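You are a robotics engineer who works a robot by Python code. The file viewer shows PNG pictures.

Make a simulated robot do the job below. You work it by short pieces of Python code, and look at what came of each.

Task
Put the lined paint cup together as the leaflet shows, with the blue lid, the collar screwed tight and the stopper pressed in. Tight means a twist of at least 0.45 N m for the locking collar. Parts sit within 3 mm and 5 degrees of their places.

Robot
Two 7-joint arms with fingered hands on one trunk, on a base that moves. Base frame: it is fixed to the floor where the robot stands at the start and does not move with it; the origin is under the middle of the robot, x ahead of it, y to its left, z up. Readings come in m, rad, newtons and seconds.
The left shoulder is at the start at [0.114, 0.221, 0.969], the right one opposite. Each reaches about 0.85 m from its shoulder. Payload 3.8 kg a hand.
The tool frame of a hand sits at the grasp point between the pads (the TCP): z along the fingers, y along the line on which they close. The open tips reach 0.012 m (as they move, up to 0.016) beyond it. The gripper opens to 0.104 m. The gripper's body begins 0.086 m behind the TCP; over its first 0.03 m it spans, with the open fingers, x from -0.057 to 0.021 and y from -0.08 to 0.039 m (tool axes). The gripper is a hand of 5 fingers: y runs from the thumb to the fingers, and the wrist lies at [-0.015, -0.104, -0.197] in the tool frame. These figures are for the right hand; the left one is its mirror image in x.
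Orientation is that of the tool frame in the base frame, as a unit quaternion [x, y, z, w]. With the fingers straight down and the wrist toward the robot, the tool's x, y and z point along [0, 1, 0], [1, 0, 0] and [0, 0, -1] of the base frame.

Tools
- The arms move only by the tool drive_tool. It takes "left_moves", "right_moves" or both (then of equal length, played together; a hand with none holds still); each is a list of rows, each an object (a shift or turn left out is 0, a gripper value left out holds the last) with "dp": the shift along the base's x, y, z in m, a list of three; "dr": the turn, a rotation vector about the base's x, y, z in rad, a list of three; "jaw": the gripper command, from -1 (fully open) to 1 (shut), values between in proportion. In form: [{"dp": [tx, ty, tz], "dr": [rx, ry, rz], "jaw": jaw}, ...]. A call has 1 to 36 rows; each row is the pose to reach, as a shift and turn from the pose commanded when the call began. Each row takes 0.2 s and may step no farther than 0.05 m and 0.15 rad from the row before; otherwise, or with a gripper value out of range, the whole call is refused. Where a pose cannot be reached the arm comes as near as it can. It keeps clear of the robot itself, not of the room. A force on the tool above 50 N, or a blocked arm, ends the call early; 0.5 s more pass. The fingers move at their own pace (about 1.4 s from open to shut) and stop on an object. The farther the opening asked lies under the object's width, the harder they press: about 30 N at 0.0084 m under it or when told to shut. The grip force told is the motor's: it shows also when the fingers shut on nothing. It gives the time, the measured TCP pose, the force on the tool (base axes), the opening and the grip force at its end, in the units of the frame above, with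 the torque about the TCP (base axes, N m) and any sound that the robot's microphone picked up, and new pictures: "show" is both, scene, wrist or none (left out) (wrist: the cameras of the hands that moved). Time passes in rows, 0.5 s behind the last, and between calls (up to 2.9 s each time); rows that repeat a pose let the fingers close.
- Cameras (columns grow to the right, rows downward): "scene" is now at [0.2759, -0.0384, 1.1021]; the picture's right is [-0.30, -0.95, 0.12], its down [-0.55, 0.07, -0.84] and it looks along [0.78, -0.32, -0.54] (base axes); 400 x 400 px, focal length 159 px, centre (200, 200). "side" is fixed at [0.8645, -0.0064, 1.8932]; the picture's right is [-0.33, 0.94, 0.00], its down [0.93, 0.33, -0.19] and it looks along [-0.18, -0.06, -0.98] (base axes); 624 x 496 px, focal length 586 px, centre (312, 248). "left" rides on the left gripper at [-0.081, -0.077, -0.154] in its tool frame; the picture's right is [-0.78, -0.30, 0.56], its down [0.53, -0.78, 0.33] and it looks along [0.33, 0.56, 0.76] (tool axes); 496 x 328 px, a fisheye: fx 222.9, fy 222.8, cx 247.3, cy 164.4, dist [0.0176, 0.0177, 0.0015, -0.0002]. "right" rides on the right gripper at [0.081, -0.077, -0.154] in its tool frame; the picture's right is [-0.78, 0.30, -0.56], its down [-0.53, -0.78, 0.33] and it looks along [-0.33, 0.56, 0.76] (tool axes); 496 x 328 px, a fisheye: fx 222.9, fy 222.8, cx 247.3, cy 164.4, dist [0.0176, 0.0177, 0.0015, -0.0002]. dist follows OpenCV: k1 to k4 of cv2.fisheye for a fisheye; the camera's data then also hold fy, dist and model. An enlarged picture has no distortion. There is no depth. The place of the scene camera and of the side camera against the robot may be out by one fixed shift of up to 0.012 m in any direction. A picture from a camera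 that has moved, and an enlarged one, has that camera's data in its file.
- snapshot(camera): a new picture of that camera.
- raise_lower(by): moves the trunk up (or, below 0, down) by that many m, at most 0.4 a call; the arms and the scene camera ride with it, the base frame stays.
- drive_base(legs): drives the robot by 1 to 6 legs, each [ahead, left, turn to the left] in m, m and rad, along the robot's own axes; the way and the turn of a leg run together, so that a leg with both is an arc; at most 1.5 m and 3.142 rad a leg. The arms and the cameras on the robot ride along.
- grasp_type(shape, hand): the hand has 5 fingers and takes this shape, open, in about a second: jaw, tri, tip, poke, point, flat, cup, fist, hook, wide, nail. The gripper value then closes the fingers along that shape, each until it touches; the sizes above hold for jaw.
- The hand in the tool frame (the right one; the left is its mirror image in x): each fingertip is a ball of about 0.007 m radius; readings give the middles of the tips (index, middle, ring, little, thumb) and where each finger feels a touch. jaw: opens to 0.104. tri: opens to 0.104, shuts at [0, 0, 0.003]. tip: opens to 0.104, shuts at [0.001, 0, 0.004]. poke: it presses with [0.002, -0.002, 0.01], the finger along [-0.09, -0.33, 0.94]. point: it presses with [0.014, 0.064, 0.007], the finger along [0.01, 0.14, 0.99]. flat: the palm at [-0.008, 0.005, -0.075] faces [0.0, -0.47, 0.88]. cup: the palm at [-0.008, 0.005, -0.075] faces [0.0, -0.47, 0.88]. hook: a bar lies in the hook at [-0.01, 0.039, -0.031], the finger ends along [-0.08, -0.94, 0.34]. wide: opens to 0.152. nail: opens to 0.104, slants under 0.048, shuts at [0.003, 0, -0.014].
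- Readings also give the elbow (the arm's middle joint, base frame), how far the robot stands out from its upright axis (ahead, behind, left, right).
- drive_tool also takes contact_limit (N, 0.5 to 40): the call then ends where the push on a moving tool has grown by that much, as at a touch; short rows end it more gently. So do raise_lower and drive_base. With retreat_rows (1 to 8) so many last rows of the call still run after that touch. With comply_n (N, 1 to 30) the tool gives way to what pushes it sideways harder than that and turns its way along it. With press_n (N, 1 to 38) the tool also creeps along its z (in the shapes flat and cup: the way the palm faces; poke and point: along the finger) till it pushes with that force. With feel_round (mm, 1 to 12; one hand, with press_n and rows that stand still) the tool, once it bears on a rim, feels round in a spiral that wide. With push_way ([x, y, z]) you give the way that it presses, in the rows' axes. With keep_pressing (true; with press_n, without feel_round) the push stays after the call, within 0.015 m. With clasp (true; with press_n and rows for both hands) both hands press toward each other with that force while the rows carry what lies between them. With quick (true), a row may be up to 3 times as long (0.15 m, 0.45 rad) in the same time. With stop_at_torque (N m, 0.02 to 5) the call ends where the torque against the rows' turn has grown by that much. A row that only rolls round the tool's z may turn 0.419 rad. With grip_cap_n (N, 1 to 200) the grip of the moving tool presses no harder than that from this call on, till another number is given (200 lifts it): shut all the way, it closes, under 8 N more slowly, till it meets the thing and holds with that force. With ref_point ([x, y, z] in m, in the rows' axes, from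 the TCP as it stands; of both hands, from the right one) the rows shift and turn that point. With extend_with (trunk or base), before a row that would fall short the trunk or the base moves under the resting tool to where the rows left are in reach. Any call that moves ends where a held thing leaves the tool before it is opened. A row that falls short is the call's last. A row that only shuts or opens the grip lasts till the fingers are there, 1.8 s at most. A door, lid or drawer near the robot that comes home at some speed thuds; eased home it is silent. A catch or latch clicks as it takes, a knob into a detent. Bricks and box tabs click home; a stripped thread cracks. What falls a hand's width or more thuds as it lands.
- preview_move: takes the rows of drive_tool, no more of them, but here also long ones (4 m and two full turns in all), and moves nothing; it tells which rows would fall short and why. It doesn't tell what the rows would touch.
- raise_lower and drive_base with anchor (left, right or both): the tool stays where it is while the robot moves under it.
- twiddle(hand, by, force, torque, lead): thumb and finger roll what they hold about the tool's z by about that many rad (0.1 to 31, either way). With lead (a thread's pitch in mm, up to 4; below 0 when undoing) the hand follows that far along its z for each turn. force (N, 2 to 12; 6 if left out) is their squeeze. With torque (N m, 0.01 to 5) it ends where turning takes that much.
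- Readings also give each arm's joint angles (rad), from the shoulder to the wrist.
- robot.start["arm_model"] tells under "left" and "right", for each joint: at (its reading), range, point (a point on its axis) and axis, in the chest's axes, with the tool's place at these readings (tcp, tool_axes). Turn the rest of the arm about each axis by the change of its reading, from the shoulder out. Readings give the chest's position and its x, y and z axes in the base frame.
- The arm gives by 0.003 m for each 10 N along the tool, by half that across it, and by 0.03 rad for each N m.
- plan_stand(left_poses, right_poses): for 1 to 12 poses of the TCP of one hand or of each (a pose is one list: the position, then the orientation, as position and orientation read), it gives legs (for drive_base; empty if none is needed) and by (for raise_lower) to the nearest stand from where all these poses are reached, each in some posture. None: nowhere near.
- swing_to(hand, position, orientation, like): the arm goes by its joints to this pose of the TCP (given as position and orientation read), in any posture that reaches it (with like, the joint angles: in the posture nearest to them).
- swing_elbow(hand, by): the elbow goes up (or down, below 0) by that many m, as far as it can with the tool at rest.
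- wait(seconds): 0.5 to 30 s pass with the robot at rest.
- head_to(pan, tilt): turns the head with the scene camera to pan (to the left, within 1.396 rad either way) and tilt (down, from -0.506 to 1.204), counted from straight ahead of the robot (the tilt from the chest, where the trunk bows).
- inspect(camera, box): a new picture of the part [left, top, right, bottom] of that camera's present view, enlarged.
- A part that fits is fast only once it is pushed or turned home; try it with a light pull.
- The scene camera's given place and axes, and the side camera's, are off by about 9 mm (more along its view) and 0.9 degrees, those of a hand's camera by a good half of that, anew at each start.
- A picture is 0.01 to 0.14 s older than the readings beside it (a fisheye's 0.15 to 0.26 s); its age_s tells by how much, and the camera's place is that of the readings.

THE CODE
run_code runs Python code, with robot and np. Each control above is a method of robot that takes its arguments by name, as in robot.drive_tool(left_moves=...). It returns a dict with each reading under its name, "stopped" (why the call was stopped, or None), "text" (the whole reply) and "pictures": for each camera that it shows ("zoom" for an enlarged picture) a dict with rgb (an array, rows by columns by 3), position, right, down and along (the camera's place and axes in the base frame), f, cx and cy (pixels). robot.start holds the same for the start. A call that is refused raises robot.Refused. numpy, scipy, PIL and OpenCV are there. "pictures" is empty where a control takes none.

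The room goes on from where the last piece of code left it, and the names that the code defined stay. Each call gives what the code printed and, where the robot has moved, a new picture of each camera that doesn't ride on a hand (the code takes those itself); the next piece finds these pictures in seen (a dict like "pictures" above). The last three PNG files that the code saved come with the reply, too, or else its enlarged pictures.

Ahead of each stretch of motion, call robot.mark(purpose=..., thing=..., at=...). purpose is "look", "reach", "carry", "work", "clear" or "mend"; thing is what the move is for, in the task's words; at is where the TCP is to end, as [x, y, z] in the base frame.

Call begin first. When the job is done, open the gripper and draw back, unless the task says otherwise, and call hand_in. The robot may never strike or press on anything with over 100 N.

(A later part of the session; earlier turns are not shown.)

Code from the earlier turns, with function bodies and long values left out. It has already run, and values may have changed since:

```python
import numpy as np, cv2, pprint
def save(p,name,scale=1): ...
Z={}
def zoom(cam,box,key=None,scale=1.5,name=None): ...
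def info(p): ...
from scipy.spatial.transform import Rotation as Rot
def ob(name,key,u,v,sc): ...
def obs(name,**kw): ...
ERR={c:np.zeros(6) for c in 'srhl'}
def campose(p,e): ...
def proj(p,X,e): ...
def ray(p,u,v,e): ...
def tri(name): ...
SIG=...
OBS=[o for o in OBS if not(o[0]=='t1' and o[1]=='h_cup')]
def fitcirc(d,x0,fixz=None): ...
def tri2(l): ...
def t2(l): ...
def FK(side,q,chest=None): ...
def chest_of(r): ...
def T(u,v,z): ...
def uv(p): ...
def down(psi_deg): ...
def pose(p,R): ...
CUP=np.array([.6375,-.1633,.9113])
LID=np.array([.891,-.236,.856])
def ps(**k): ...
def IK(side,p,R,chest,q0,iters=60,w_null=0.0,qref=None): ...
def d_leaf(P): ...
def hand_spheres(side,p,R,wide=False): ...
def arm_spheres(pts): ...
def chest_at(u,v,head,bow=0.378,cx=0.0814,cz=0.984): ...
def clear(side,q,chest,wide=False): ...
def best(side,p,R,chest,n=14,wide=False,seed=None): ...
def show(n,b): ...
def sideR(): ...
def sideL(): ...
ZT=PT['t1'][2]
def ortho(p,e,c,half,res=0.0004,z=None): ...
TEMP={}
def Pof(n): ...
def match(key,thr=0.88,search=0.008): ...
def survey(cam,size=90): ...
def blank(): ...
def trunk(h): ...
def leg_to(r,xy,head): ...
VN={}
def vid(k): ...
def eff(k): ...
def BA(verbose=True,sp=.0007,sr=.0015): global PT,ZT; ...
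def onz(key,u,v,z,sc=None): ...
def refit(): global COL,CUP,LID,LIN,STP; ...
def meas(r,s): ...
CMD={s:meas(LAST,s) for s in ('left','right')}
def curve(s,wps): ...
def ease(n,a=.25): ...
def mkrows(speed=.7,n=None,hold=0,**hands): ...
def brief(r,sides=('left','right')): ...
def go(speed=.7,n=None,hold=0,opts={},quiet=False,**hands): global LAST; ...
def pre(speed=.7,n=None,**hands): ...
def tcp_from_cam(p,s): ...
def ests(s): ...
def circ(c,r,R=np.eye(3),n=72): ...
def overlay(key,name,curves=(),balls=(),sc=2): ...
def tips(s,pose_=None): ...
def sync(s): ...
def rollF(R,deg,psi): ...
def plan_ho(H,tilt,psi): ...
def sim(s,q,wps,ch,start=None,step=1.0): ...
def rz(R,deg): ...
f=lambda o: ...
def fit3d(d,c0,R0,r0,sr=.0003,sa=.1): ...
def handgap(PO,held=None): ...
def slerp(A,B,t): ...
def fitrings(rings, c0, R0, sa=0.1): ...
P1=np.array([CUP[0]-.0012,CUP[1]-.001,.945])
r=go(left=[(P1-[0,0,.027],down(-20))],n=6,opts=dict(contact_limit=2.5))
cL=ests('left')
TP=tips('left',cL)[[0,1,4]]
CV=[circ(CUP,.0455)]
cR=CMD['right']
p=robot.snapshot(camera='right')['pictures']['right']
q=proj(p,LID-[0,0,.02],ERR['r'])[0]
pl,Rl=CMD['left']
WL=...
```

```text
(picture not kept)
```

```python
PARK=(T(.60,-.04,1.26),rollF(down(-10),-50,0))
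robot.mark(purpose="clear",thing="liner",at=[float(a) for a in PARK[0]])
r=go(left=[(pl,Rl,-1.0)],n=1,quiet=True); print([l for l in r['text'].split('\n') if 'sound' in l or 'heard' in l], r['left_gripper_width'], r.get('left_touch'))
GLID=LID-[0,0,.0055]
r=go(speed=.8,left=[(pl+[0,0,.05],Rl),(T(.57,-.27,1.12),rollF(down(-20),-20,0)),PARK],right=[(LID+[0,0,.025],down(20)),(GLID,down(20),0.15)])
cR=ests('right'); TP=tips('right',cR)[[0,1,4]]
zoom('right',[180,150,300,270],'r_t'); overlay('r_t','a.png',[circ(LID,.011),circ(LID-[0,0,.0385],.0452)],TP)
q=proj(robot.snapshot(camera='scene')['pictures']['scene'],CUP-[0,0,.03],ERR['h'])[0]; zoom('scene',[q[0]-35,q[1]-35,q[0]+35,q[1]+35],'h_lin2'); overlay('h_lin2','c.png',[circ(CUP+[0,0,.002],.045)],[],2.5)
zoom('side',[212,178,316,262],'s_lin2'); overlay('s_lin2','b.png',[circ(CUP+[0,0,.002],.045)])
```

```text
left err mm [ 0.5 -1.5  2. ] rot [ 0.01   0.001 -0.   ]
[] 0.1026 None
left err mm [-0.2 -0.3  0.7] rot [-0.     0.005 -0.001]
right err mm [ 1.2 -0.4 -1. ] rot [0.003 0.005 0.001]
t 37.5 stopped: None
   left_position: [0.5949, 0.086, 1.2607]
   left_orientation: [0.629, 0.653, -0.238, 0.349]
   left_force: [-0.6, -0.7, -1.2]
   left_wrist_torque: [0.01, -0.04, 0.0]
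   left_gripper_width: 0.1025
   left_grip_force: 0.0
   left_shape: tri
   left_fingertips: [[-0.0091, 0.058, 0.0025], [0.009, 0.0589, 0.0041], [0.0244, -0.0075, -0.0558], [0.0358, -0.0075, -0.0629], [0.0, -0.0589, 0.0025]]
   left_joint angles: [1.227, 0.951, -0.408, 1.937, 1.738, -1.279, 0.876]
   left_elbow: [0.252, 0.3121, 1.1239]
   right_position: [0.896, -0.2437, 0.8459]
   right_orientation: [0.484, 0.875, 0.0, -0.003]
   right_force: [-0.2, 0.8, -0.2]
   right_wrist_torque: [-0.01, -0.01, 0.0]
   right_gripper_width: 0.0439
   right_grip_force: 0.1
   right_shape: tri
   right_fingertips: [[0.0078, 0.0299, 0.0041], [-0.009, 0.0304, 0.0038], [-0.0249, -0.0066, -0.0557], [-0.0357, -0.0072, -0.0605], [0.0002, -0.0296, 0.0031]]
   right_joint angles: [0.949, 0.841, -0.866, 1.384, 0.983, -0.956, 0.201]
   right_elbow: [0.5522, -0.5115, 1.0521]
   left joints allow a turn about the tool's z of: [2.269, -2.443]
   right joints allow a turn about the tool's z of: [2.094, -1.047]
   chest position: [0.2072, -0.1861, 1.1823]
cmd [ 0.8948 -0.2433  0.8469] read [ 0.896  -0.2437  0.8459] fk [ 0.8938 -0.2439  0.8467] cam [ 0.8956 -0.2451  0.8461]
rot vs cmd [0.0029 0.0052 0.0007] [0.0038 0.0058 0.0005] [0.0012 0.0042 0.0006]
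at 38 s; pictures: scene, side, a.png, c.png, b.png
```

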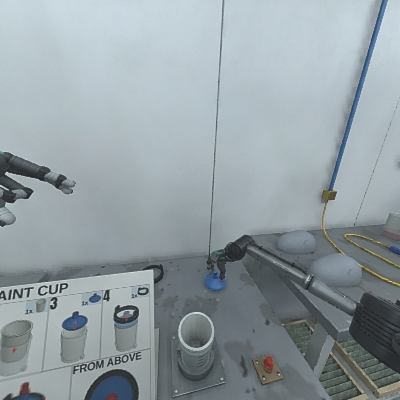

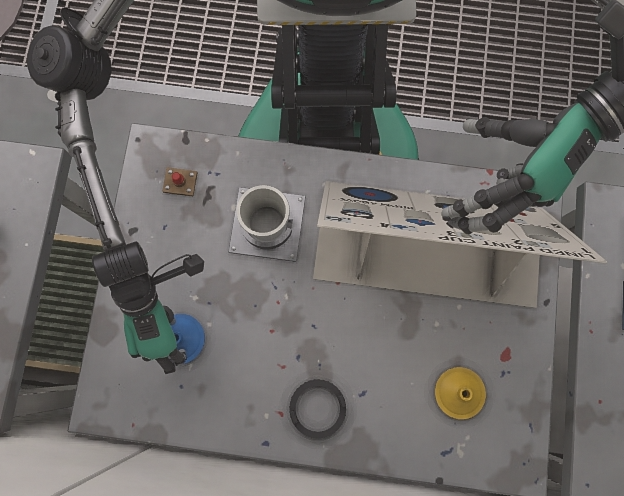

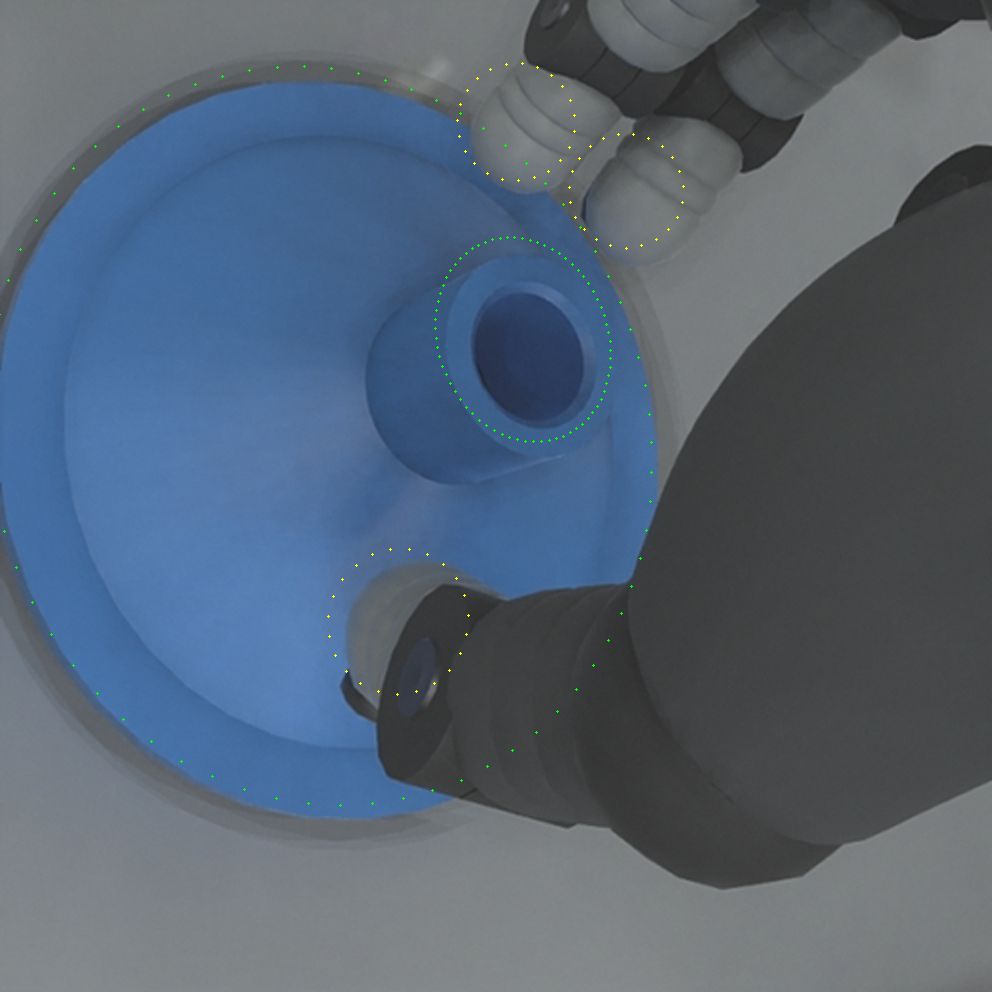

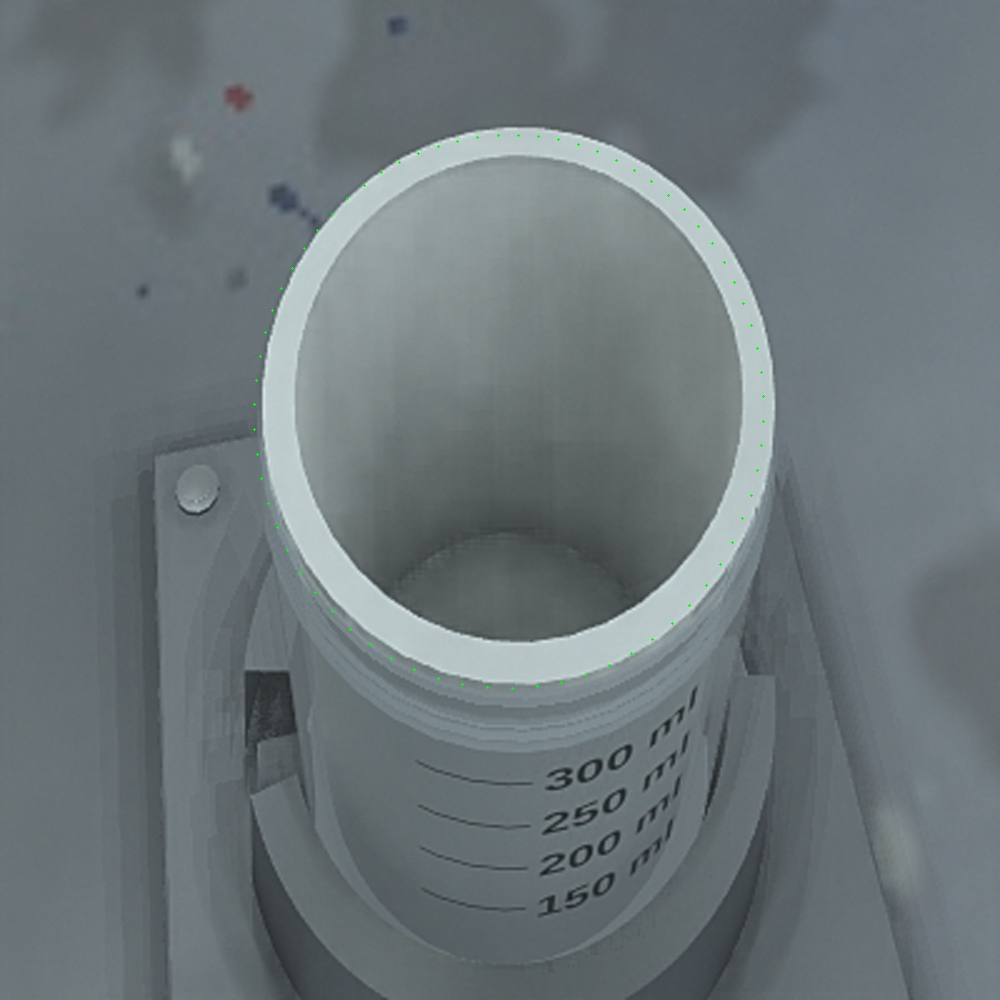

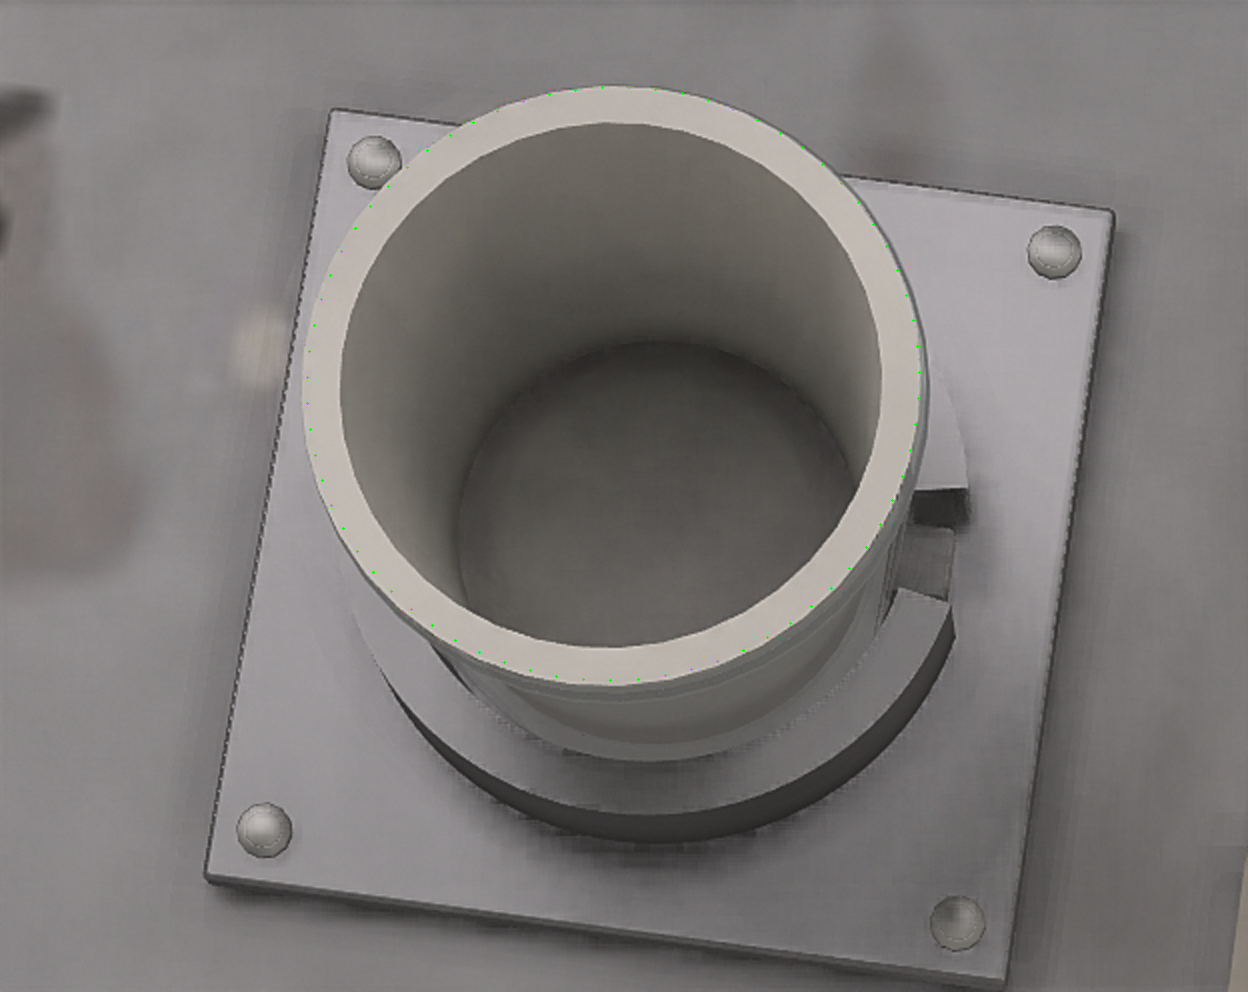

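```python
Z['r_f1']=Z['r_t']; FIX=[('r_f1',TP[0],(525/2,137/2)),('r_f1',TP[1],(640/2,207/2)),('r_f1',TP[2],(412/2,631/2))]
robot.mark(purpose="reach",thing="blue lid",at=[float(a) for a in GLID])
r=go(right=[(GLID,down(20),1.0)],n=1,hold=1,opts=dict(grip_cap_n=14))
cR=ests('right'); TP=tips('right',cR)[[0,1,4]]
zoom('right',[170,150,290,270],'r_f2'); overlay('r_f2','a.png',[circ(LID,.011),circ(LID-[0,0,.0385],.0452)],TP)
q=proj(robot.snapshot(camera='scene')['pictures']['scene'],LID-[0,0,.01],ERR['h'])[0]; zoom('scene',[q[0]-25,q[1]-25,q[0]+25,q[1]+25],'h_t'); overlay('h_t','c.png',[circ(LID,.011,n=24),circ(LID-[0,0,.0385],.0452)],TP,2.5)
```

```text
right err mm [ 1.4  0.  -1.4] rot [-0.005  0.003  0.001]
t 39.5 stopped: None
   right_position: [0.8962, -0.2433, 0.8455]
   right_orientation: [0.484, 0.875, -0.003, 0.0]
   right_force: [0.1, -0.8, 0.5]
   right_mean force: [0.06, 0.07, 0.03]
   right_wrist_torque: [-0.03, -0.02, 0.01]
   right_gripper_width: 0.016
   right_grip_force: 9.5
   right_shape: tri
   right_fingertips: [[0.0082, 0.0133, 0.0042], [-0.0082, 0.012, 0.0025], [-0.0252, -0.0069, -0.0571], [-0.0362, -0.0076, -0.0641], [0.0, -0.0155, 0.0017]]
   right_touch: [[0.0059, 0.0087, 0.0044], [-0.0056, 0.009, 0.0031], -, -, [0.0, -0.011, 0.0034]]
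   right_joint angles: [0.953, 0.838, -0.869, 1.382, 0.974, -0.963, 0.202]
   right_elbow: [0.5515, -0.5085, 1.0463]
   right joints allow a turn about the tool's z of: [2.094, -1.047]
   chest position: [0.2071, -0.1861, 1.1823]
cmd [ 0.8948 -0.2433  0.8469] read [ 0.8962 -0.2433  0.8455] fk [ 0.8942 -0.2445  0.8466] cam [ 0.8956 -0.2438  0.846 ]
rot vs cmd [-0.0052  0.0029  0.0007] [-0.0065  0.0046  0.0005] [-0.0055  0.0044  0.001 ]
at 39 s; pictures: scene, side, a.png, c.png
```

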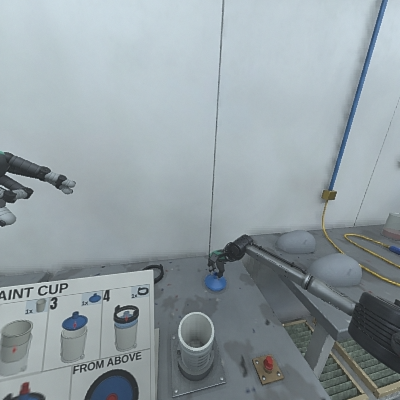

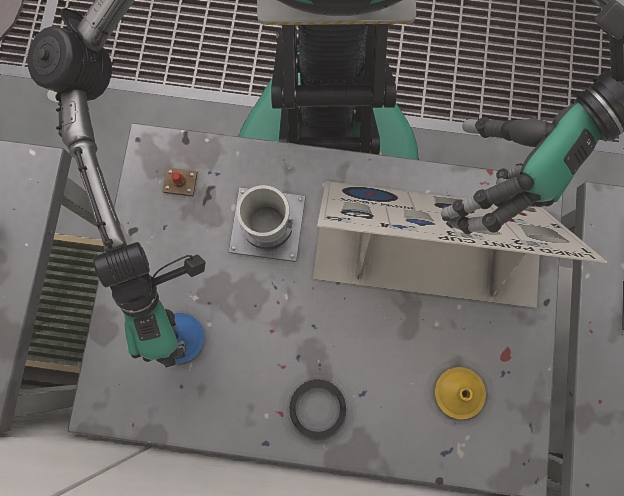

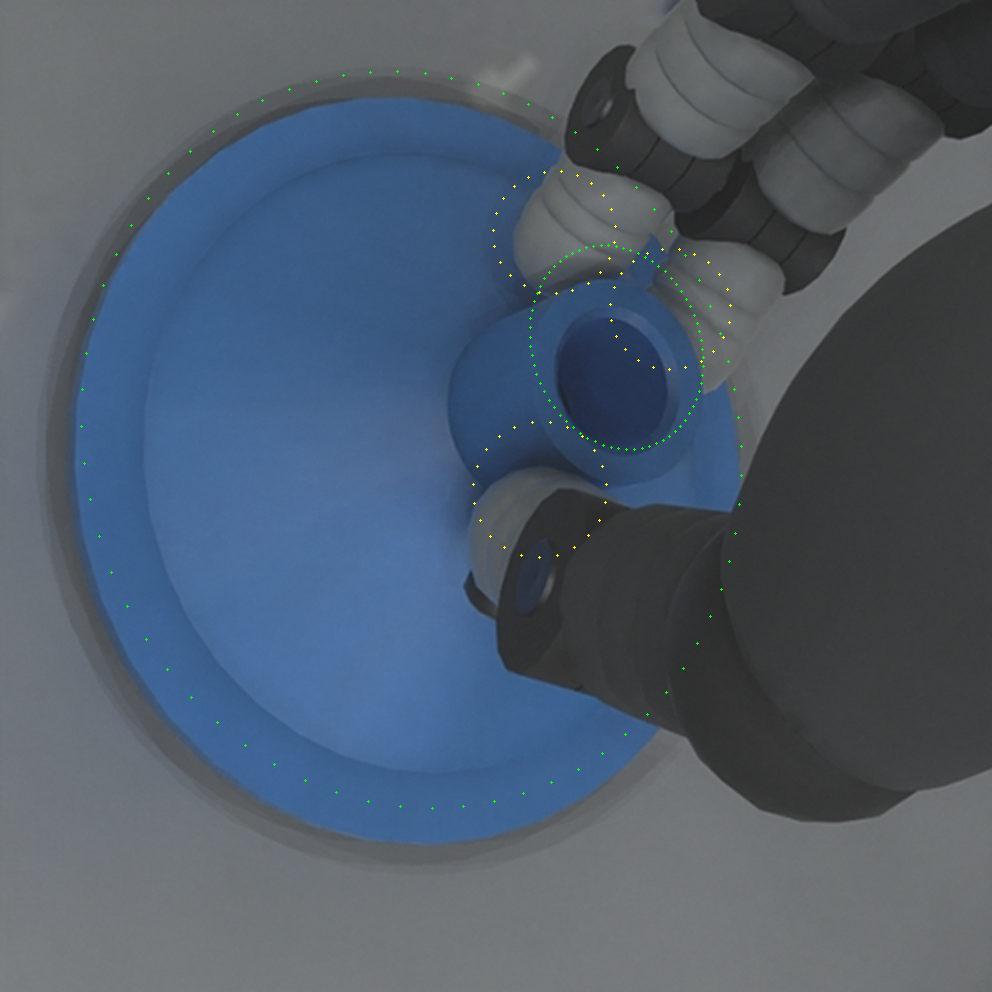

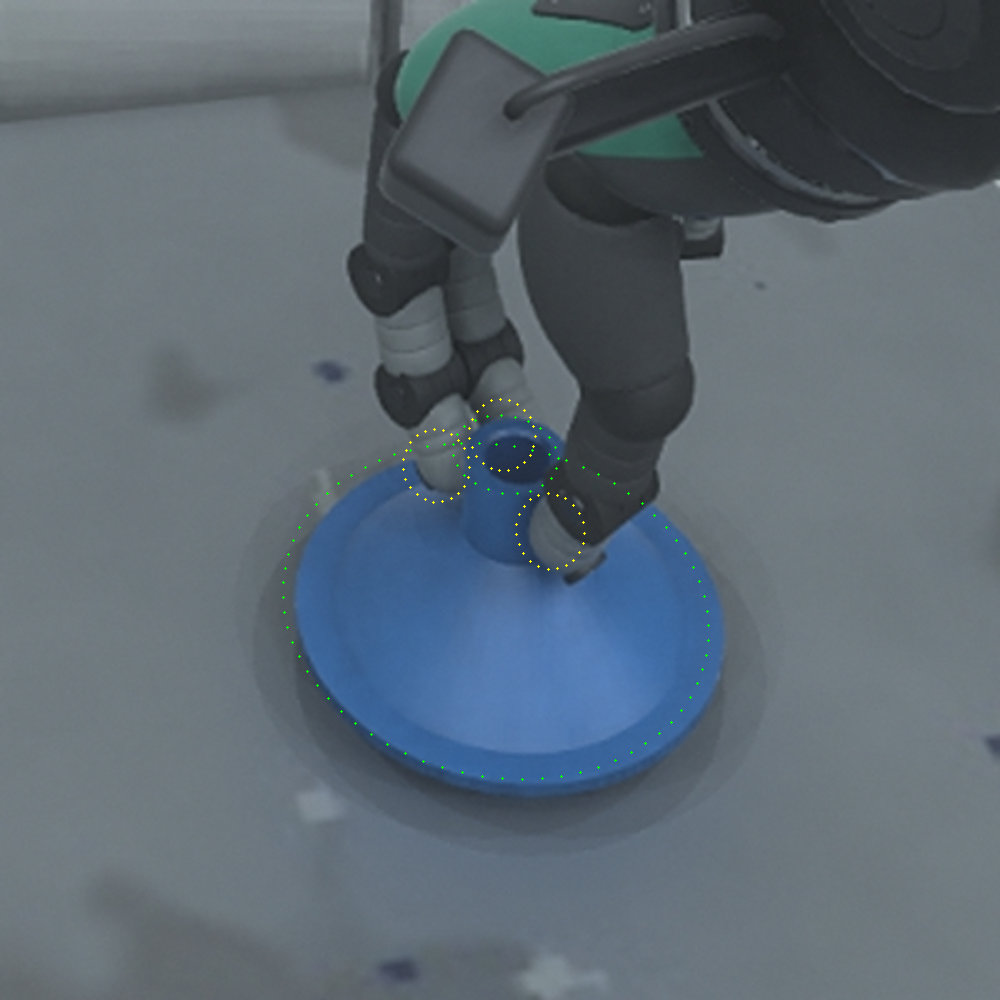

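```python
sync('right'); p0=CMD['right'][0]
HV=np.array([CUP[0],CUP[1],.972])
W=dict(right=[(p0+[0,0,.04],down(20)),(np.array([.77,-.205,.985]),down(28)),(np.array([CUP[0]+.025,CUP[1]-.006,.985]),down(35)),(HV,down(35))])
pre(speed=.65,**W)
robot.mark(purpose="carry",thing="blue lid",at=[float(CUP[0]),float(CUP[1]),0.945])
r=go(speed=.65,**W)
cR=ests('right'); TP=tips('right',cR)[[0,1,4]]
lf=cR[0]+cR[1]@[0,-.001,.0325]
CV=[circ(lf,.0452,cR[1]),circ(CUP+[0,0,.002],.045)]
zoom('right',[150,150,290,290],'r_t'); overlay('r_t','a.png',CV,TP)
q=proj(robot.snapshot(camera='scene')['pictures']['scene'],CUP+[0,0,.02],ERR['h'])[0]; zoom('scene',[q[0]-35,q[1]-35,q[0]+35,q[1]+35],'h_t'); overlay('h_t','c.png',CV,TP,2.5)
zoom('side',[207,170,311,254],'s_t'); overlay('s_t','b.png',CV,TP)
```

```text
14 rows: every row is in reach
right fingertips at the last pose, as now bent (base frame): [[0.64, -0.154, 0.968], [0.652, -0.167, 0.969], [0.651, -0.192, 1.029], [0.658, -0.2, 1.036], [0.626, -0.182, 0.97]]
right {'leaf': 0.058, 'wall': 0.104, 'head': 0.214} marg 0.13 err 0.0001 q [ 0.92  1.1  -0.82  2.39  0.99 -1.32  0.67] elb [ 0.394  -0.6678  1.0884]
right err mm [-0.9  0.8  1.3] rot [ 0.001 -0.003 -0.004]
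t 42.8 stopped: None
   right_position: [0.6368, -0.1684, 0.9733]
   right_orientation: [0.368, 0.93, 0.001, 0.001]
   right_force: [-0.9, 0.2, -0.2]
   right_wrist_torque: [-0.02, -0.02, 0.02]
   right_gripper_width: 0.0139
   right_grip_force: 9.8
   right_shape: tri
   right_fingertips: [[0.0082, 0.0133, 0.0042], [-0.0082, 0.012, 0.0025], [-0.025, -0.0049, -0.0663], [-0.0379, -0.0056, -0.0715], [-0.0006, -0.0158, 0.0034]]
   right_touch: [[0.0063, 0.0094, 0.0042], [-0.0068, 0.0075, 0.0026], -, -, [-0.0003, -0.0119, 0.0026]]
   right_joint angles: [0.927, 1.101, -0.833, 2.396, 0.977, -1.319, 0.684]
   right_elbow: [0.5234, -0.5733, 1.0924]
   right joints allow a turn about the tool's z of: [2.094, -3.665]
   chest position: [0.2066, -0.1862, 1.1831]
cmd [ 0.6377 -0.1692  0.972 ] read [ 0.6368 -0.1684  0.9733] fk [ 0.6355 -0.1686  0.9718] cam [ 0.6366 -0.1685  0.9728]
rot vs cmd [ 0.0011 -0.0026 -0.0042] [ 0.0022 -0.004  -0.0028] [ 0.     -0.0036 -0.002 ]
at 43 s; pictures: scene, side, a.png, c.png, b.png
```

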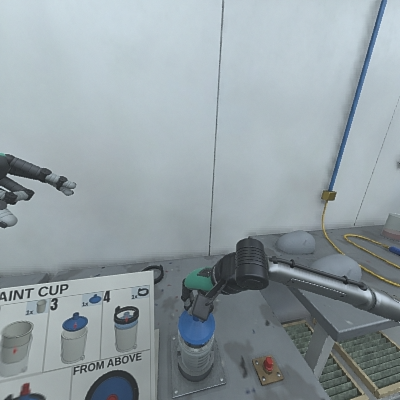

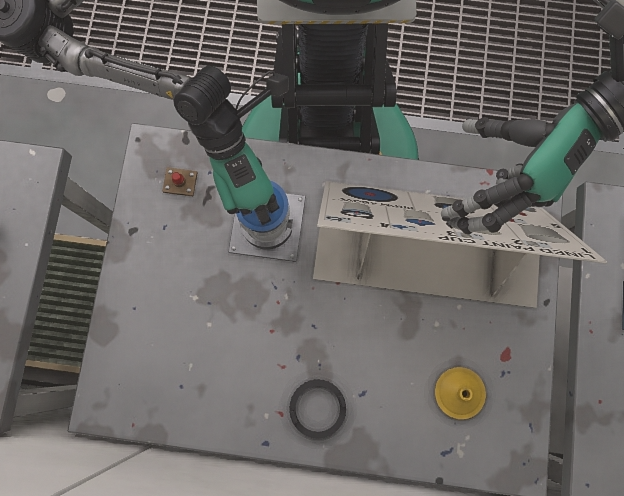

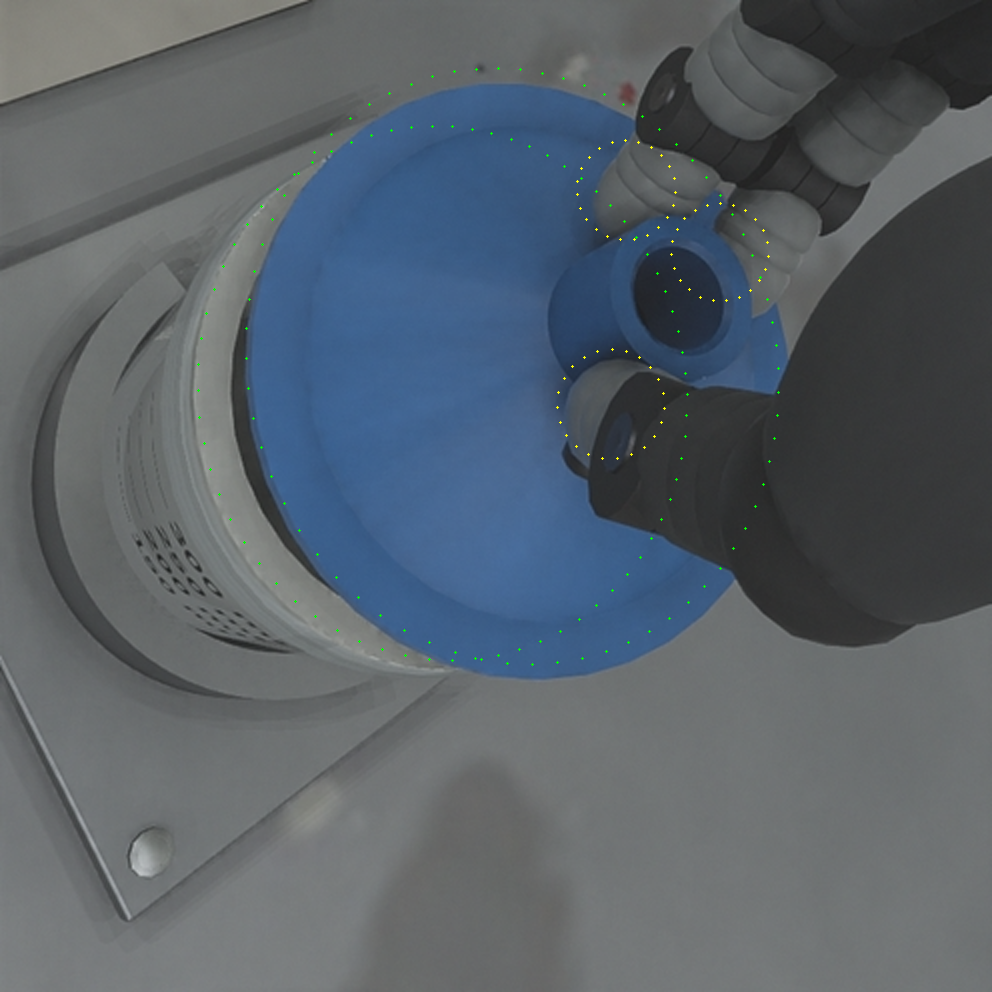

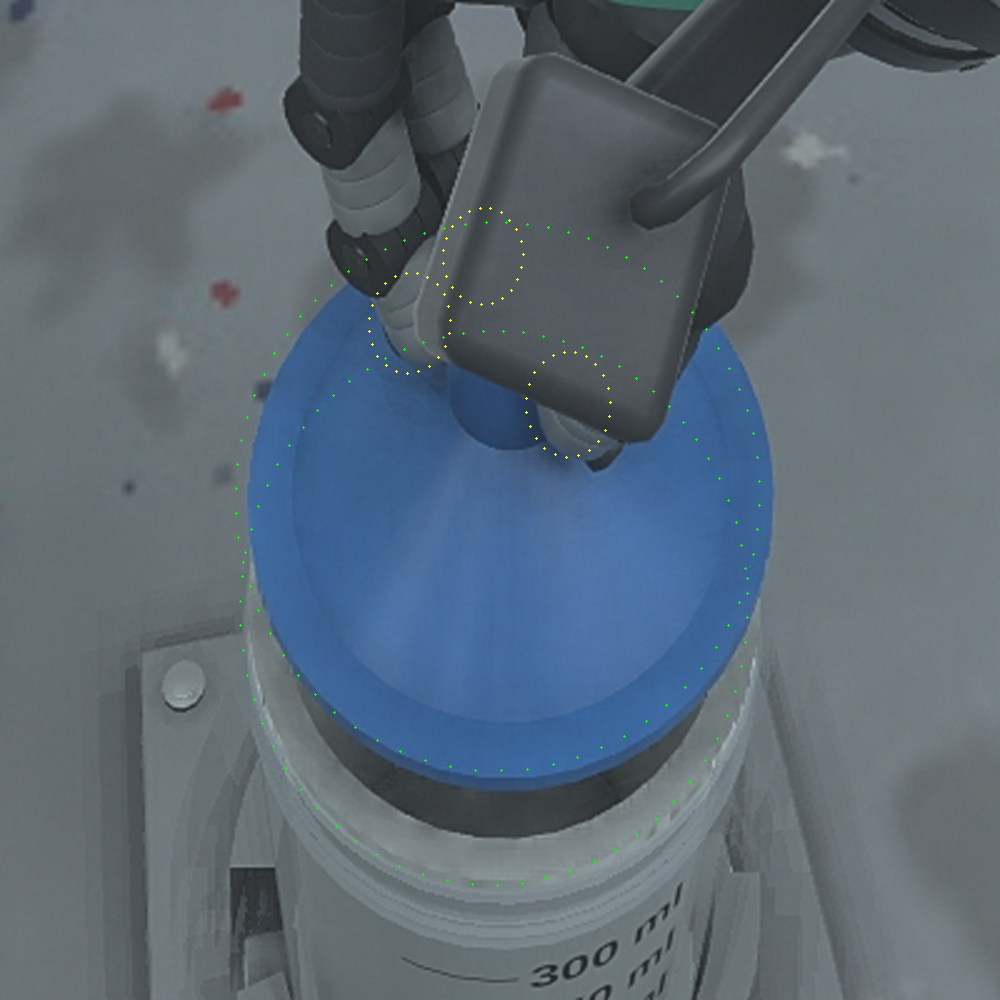

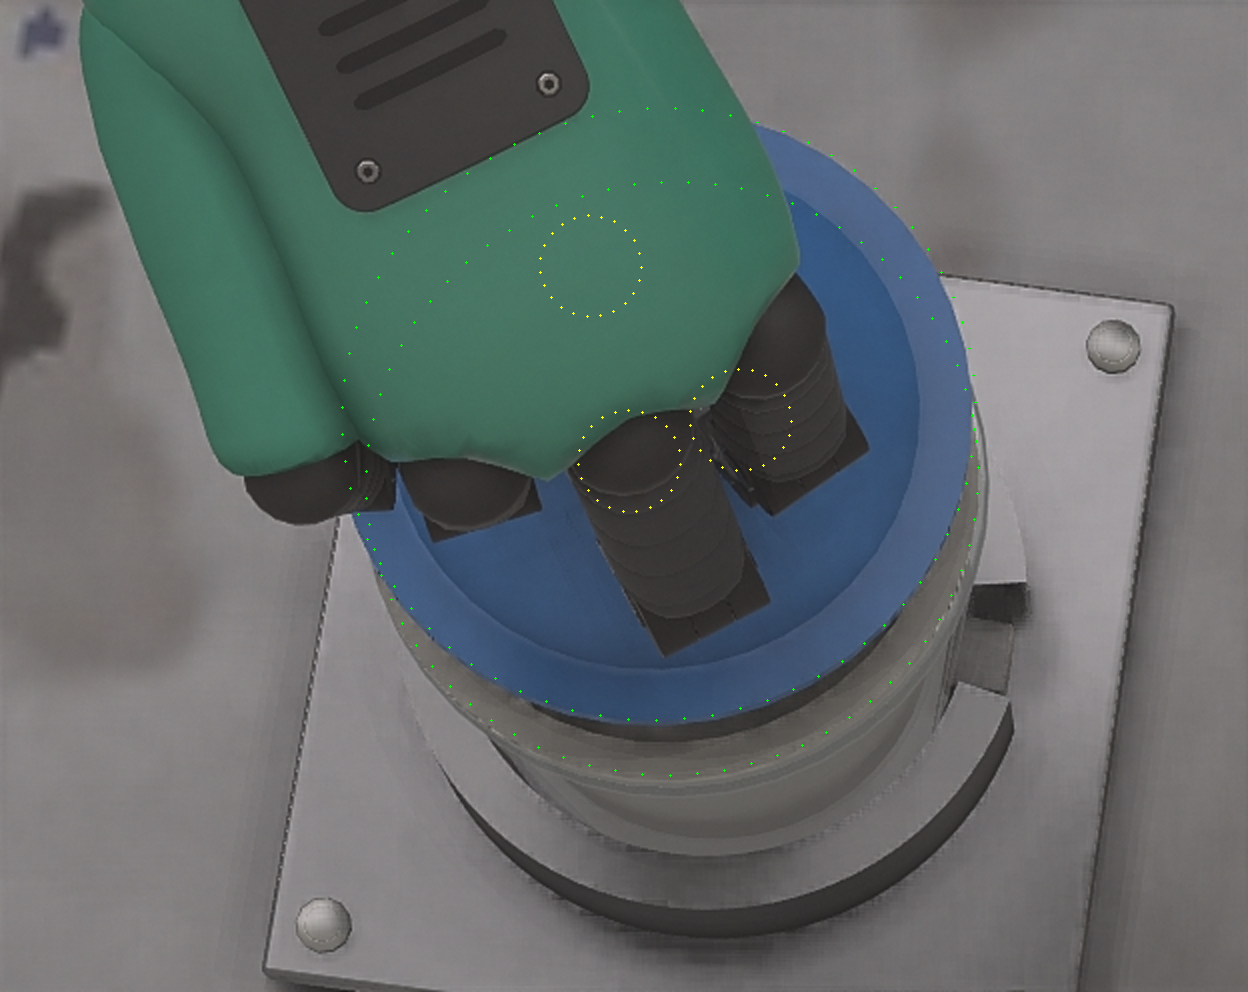

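```python
Z['r_f3']=Z['r_t']; Z['h_f3']=Z['h_t']; Z['s_f3']=Z['s_t']
FIX+=[('r_f3',TP[2],(620/2,417/2))]
print(survey('right',100),survey('scene',68),match('h_lin2'),match('h_f3'),match('r_f3'))
import inspect as _i
def BA(verbose=True,sp=.0007,sr=.0015):
    global PT,ZT
    OB=[o for o in OBS]; names=sorted({o[0] for o in OB}); idx={n:i for i,n in enumerate(names)}
    init=[PT[n] if n in PT else (Pof(n) if n in TEMP else tri(n)) for n in names]
    keys=sorted({o[1] for o in OB}); G={k:[o for o in OB if o[1]==k] for k in keys}
    views=sorted({vid(k) for k in keys if k[0]!='s'}); vi={v:i for i,v in enumerate(views)}; kv={k:vi.get(vid(k)) for k in keys}
    nP=len(names)*3
    x=np.r_[np.concatenate([ERR[c] for c in 'srhl']),np.concatenate(init),np.concatenate([VN.get(v,np.zeros(6)) for v in views])]
    GI={k:np.array([idx[o[0]] for o in G[k]]) for k in keys}; GU={k:np.array([[o[2],o[3]] for o in G[k]]) for k in keys}
    ist=[idx[n] for n in names if n[0]=='t' and n[1].isdigit()]
    GS={k:np.array([2.5 if (o[0][0]=='t' and len(o[0])==2) else 0.7 for o in G[k]])[:,None]*max(1,Z[k]['f']/900 if k[0]!='s' else 1.3) for k in keys}
    sv=np.array([sp]*3+[sr]*3)
    def prior(x):
        P=x[24:24+nP].reshape(-1,3); r=[x[6*i:6*i+6]/SIG[c] for i,c in enumerate('srhl')]
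        for g,s in ((ist,.0002),([idx[n] for n in ['P1','P2','P3','P4']],.0002),([idx[n] for n in 'ABCD'],.0002)):
            zs=P[g,2]; r.append((zs-zs.mean())/s)
        r.append((x[24+nP:].reshape(-1,6)/sv).ravel()); return np.concatenate(r)
    r0=prior(np.zeros(len(x))); Jp=np.array([prior(e)-r0 for e in np.eye(len(x))]).T
    for it in range(8):
        H=Jp.T@Jp; g=Jp.T@prior(x); stat={}
        for k in keys:
            ci='srhl'.index(k[0]); e=x[6*ci:6*ci+6].copy()
            if kv[k] is not None: e+=x[24+nP+6*kv[k]:24+nP+6*kv[k]+6]
            P=x[24:24+nP].reshape(-1,3)[GI[k]]; f0=proj(Z[k],P,e); r=(f0-GU[k])/GS[k]
            w=1/np.sqrt(1+(np.linalg.norm(r,axis=1)/2)**2); m=len(P); J=np.zeros((m,2,len(x)))
            for j in range(6):
                d=(proj(Z[k],P,e+np.eye(6)[j]*1e-6)-f0)/1e-6/GS[k]; J[:,:,6*ci+j]=d
                if kv[k] is not None: J[:,:,24+nP+6*kv[k]+j]=d
            for j in range(3):
                d=(proj(Z[k],P+np.eye(3)[j]*1e-6,e)-f0)/1e-6/GS[k]; J[np.arange(m),:,24+3*GI[k]+j]=d
            J=(J*w[:,None,None]).reshape(2*m,-1); H+=J.T@J; g+=J.T@(r*w[:,None]).ravel(); stat.setdefault(kv[k],[]).extend(r.ravel())
        fr=[]
        for k,P,q in FIX:
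            ci='srhl'.index(k[0]); e=x[6*ci:6*ci+6]; s=Z[k]['f']*.0007/np.linalg.norm(P-Z[k]['position']); f0=proj(Z[k],P,e)[0]; J=np.zeros((2,len(x)))
            for j in range(6): J[:,6*ci+j]=(proj(Z[k],P,e+np.eye(6)[j]*1e-6)[0]-f0)/1e-6/s
            H+=J.T@J; g+=J.T@((f0-q)/s); fr.append((f0-q)/s*.7)
        x=x-np.linalg.solve(H,g)
    sd=np.sqrt(np.diag(np.linalg.inv(H)))
    for i,c in enumerate('srhl'): ERR[c]=x[6*i:6*i+6]
    for v,i in vi.items(): VN[v]=x[24+nP+6*i:24+nP+6*i+6]
    PT={n:x[24+3*i:27+3*i] for n,i in idx.items()}; ZT=np.mean([x[24+3*i+2] for i in ist])
    if verbose:
        for i,c in enumerate('srhl'): print(c,ERR[c],sd[6*i:6*i+6])
        print('ZT',ZT,'plate',np.mean([PT[n] for n in ['P1','P2','P3','P4']],0),'tips mm',np.round(fr,1).tolist())
        if verbose>1:
          for v,i in vi.items(): print(v[0],np.array(v[1:]),len(stat[i])//2,round(float(np.sqrt(np.mean(np.square(stat[i])))),2),np.round(VN[v]*1000,1))
BA(2); refit()
lc,lR=fitrings([(0,.0452,{'h_lin2':[(262,400),(520,127),(775,400),(520,683)],'s_lin2':[(302,385),(612,86),(921,380),(610,685)],'r_f3':[(193,400),(250,222),(300,625)]})],CUP+[0,0,.002],down(0),sa=.01)
dc,dR=fitrings([(0,.0452,{'r_f3':[(505,84),(540,679),(787,352),(250,370)],'h_f3':[(248,495),(773,490),(510,777),(345,288)],'s_f3':[(974,410),(800,141),(655,718),(353,515)]}),
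 (-.0385,.011,{'r_f3':[(611,290),(675,215),(751,305),(685,381)]})],lf,cR[1])
print('lid - liner',dc-lc,'lid in tool',(dc-cR[0])@cR[1]); blank()
```

```text
16 18 2 4 0
s [ 0.0094 -0.0099 -0.0013 -0.0037 -0.001  -0.0087] [0.0025 0.002  0.0014 0.0016 0.0022 0.0014]
r [ 0.0039  0.0063  0.0061  0.0009  0.0023 -0.001 ] [0.0004 0.0004 0.0013 0.0011 0.001  0.0013]
h [ 0.0013  0.008  -0.0162  0.0063  0.0098  0.0088] [0.001  0.0011 0.0011 0.0011 0.0016 0.0012]
l [-0.0002 -0.0006 -0.0037  0.0021 -0.0026  0.0013] [0.0009 0.0008 0.0012 0.0013 0.0012 0.0015]
ZT 0.80162088178069 plate [ 0.6379 -0.1682  0.8086] tips mm [[0.2, -0.4], [-0.5, -0.6], [-0.3, 0.6], [-0.1, -0.2]]
h [ 0.1624 -0.0386  1.3495] 27 0.19 [ 0.5 -0.  -0.1  0.1  0.9 -0.7]
h [ 0.2759 -0.0384  1.1021] 24 0.25 [ 0.5  0.2  0.5 -0.7  0.8 -0.6]
h [ 0.3685 -0.1659  1.3501] 26 0.13 [-0.4 -0.1 -0.3  0.3 -0.4  0.6]
h [ 0.3702 -0.1671  1.351 ] 22 0.24 [-0.4 -0.  -0.2  0.4 -0.5  0.5]
h [ 0.3711 -0.1668  1.3487] 2 0.08 [-0.2 -0.  -0.   0.1 -0.6  0.5]
l [0.4241 0.0159 1.2194] 15 0.24 [-0.  -0.   0.3 -0.3 -0.8  0. ]
l [0.4261 0.0164 1.398 ] 51 0.41 [ 0.   0.9 -0.8  0.8  0.8 -0.3]
l [ 0.5502 -0.237   1.1741] 29 0.2 [-1.6  0.3 -0.3  0.5 -1.8  0.9]
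l [ 0.5968 -0.0233  1.3975] 50 0.33 [ 1.5 -1.2  0.6 -0.7  1.6 -0.5]
r [ 0.4035 -0.2721  1.2122] 30 0.53 [ 0.1 -0.6 -0.3  0.7 -0.6 -0.7]
r [ 0.4042 -0.2718  1.3904] 54 0.25 [ 0.3  1.8 -1.5 -1.5  0.1  0.4]
r [ 0.5243 -0.1695  1.1264] 16 0.25 [ 1.1 -0.5 -0.1  0.7  2.2  0.8]
r [ 0.6768 -0.3005  1.3941] 63 0.44 [-0.   0.1  2.8 -1.1  0.4 -0.2]
r [ 0.6834 -0.299   1.0955] 38 0.13 [-0.5  0.  -0.8  0.7 -0.6 -0.6]
r [ 0.7894 -0.2217  1.1008] 37 0.14 [-0.1  0.1  0.2 -0.  -0.7  0.2]
cup (array([ 0.6381, -0.1678,  0.9071,  0.0459]), np.float64(0.00037843536209324394))
col (array([0.9254, 0.0374, 0.8189, 0.0505]), np.float64(0.00016151603140718542))
[ 0.7822 -0.3496  0.8982] [ 0.8952 -0.2416  0.8514] [ 0.6172 -0.3567  0.842 ] 0.80162088178069
fit [ 0.6383 -0.1683  0.9102] axis [ 0.0035  0.0014 -1.    ] res mm [-0.1 -0.3 -0.4  0.3  0.1  0.2 -0.6 -0.7 -0.2 -0.2 -1.1]
fit [ 0.6365 -0.1691  0.9403] axis [ 0.0147 -0.0263 -0.9995] res mm [ 0.3 -0.  -1.3  1.1 -0.5  0.3 -2.1  0.8 -0.9  0.2 -0.2  0.3  1.3 -0.3 -0.9 -0.1]
lid - liner [-0.0017 -0.0008  0.0301] lid in tool [-0.0003 -0.0006  0.0325]
at 43 s; pictures: z.png
```

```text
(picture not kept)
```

```python
sync('right'); p0,R0=CMD['right']; print(p0)
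XY=p0[:2]+[.0017,.0006]
Rl_=Rot.from_rotvec([.010,.005,0]).as_matrix()@R0
print((Rot.from_rotvec([.010,.005,0]).as_matrix()@dR)[:,2])
XY=XY+(-(Rl_-R0)@np.array([0,0,.035]))[:2]
robot.mark(purpose="carry",thing="blue lid",at=[float(XY[0]),float(XY[1]),0.9445])
r=go(right=[(np.r_[XY,.960],Rl_),(np.r_[XY,.941],Rl_)],n=9,opts=dict(contact_limit=4))
cR=ests('right'); TP=tips('right',cR)[[0,1,4]]
def look3(c,CV=(),TP=(),rbox=[150,150,290,290],hs=35):
    zoom('right',rbox,'r_t'); overlay('r_t','a.png',CV,TP)
    q=proj(robot.snapshot(camera='scene')['pictures']['scene'],c,ERR['h'])[0]; zoom('scene',[q[0]-hs,q[1]-hs,q[0]+hs,q[1]+hs],'h_t'); overlay('h_t','c.png',CV,TP,2.5)
    q=proj(seen['side'],c,ERR['s'])[0]; zoom('side',[q[0]-52,q[1]-42,q[0]+52,q[1]+42],'s_t'); overlay('s_t','b.png',CV,TP)
look3(lc,[circ(lc+[0,0,.002],.0452)])
```

```text
[ 0.6363 -0.1685  0.9726]
[ 0.0097 -0.0163 -0.9998]
t 45.2 stopped: stopped in row 9 (right hand): the force on the tool changed by as much as was asked; the commanded pose now lies on the row's line, as far along as the tool got
   right_position: [0.6398, -0.168, 0.9453]
   right_orientation: [0.368, 0.93, 0.004, -0.004]
   right_force: [0.1, -0.2, 1.1]
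   right_wrist_torque: [-0.02, -0.04, -0.02]
   right_gripper_width: 0.0153
   right_grip_force: 13.0
   right_shape: tri
   right_fingertips: [[0.0076, 0.0109, 0.0028], [-0.0092, 0.011, 0.0027], [-0.0258, -0.0044, -0.0657], [-0.0375, -0.0057, -0.0701], [0.0001, -0.014, 0.0017]]
   right_touch: [[0.0071, 0.0089, 0.0028], [-0.0059, 0.0084, 0.0092], -, -, [-0.0002, -0.0108, 0.0016]]
   right_joint angles: [0.864, 1.11, -0.86, 2.374, 0.918, -1.246, 0.677]
   right_elbow: [0.5184, -0.5759, 1.0833]
   right joints allow a turn about the tool's z of: [2.094, -3.665]
   chest position: [0.2067, -0.1862, 1.1831]
   stopped in row 9 (right hand): the force on the tool changed by as much as was asked; the commanded pose now lies on the row's line, as far along as the tool got
cmd [ 0.6398 -0.168   0.9453] read [ 0.6398 -0.168   0.9453] fk [ 0.6386 -0.168   0.9452] cam [ 0.6417 -0.1672  0.9458]
rot vs cmd [0. 0. 0.] [0.0017 0.001  0.0022] [0.0003 0.0012 0.0016]
at 45 s; pictures: scene, side, a.png, c.png, b.png
```

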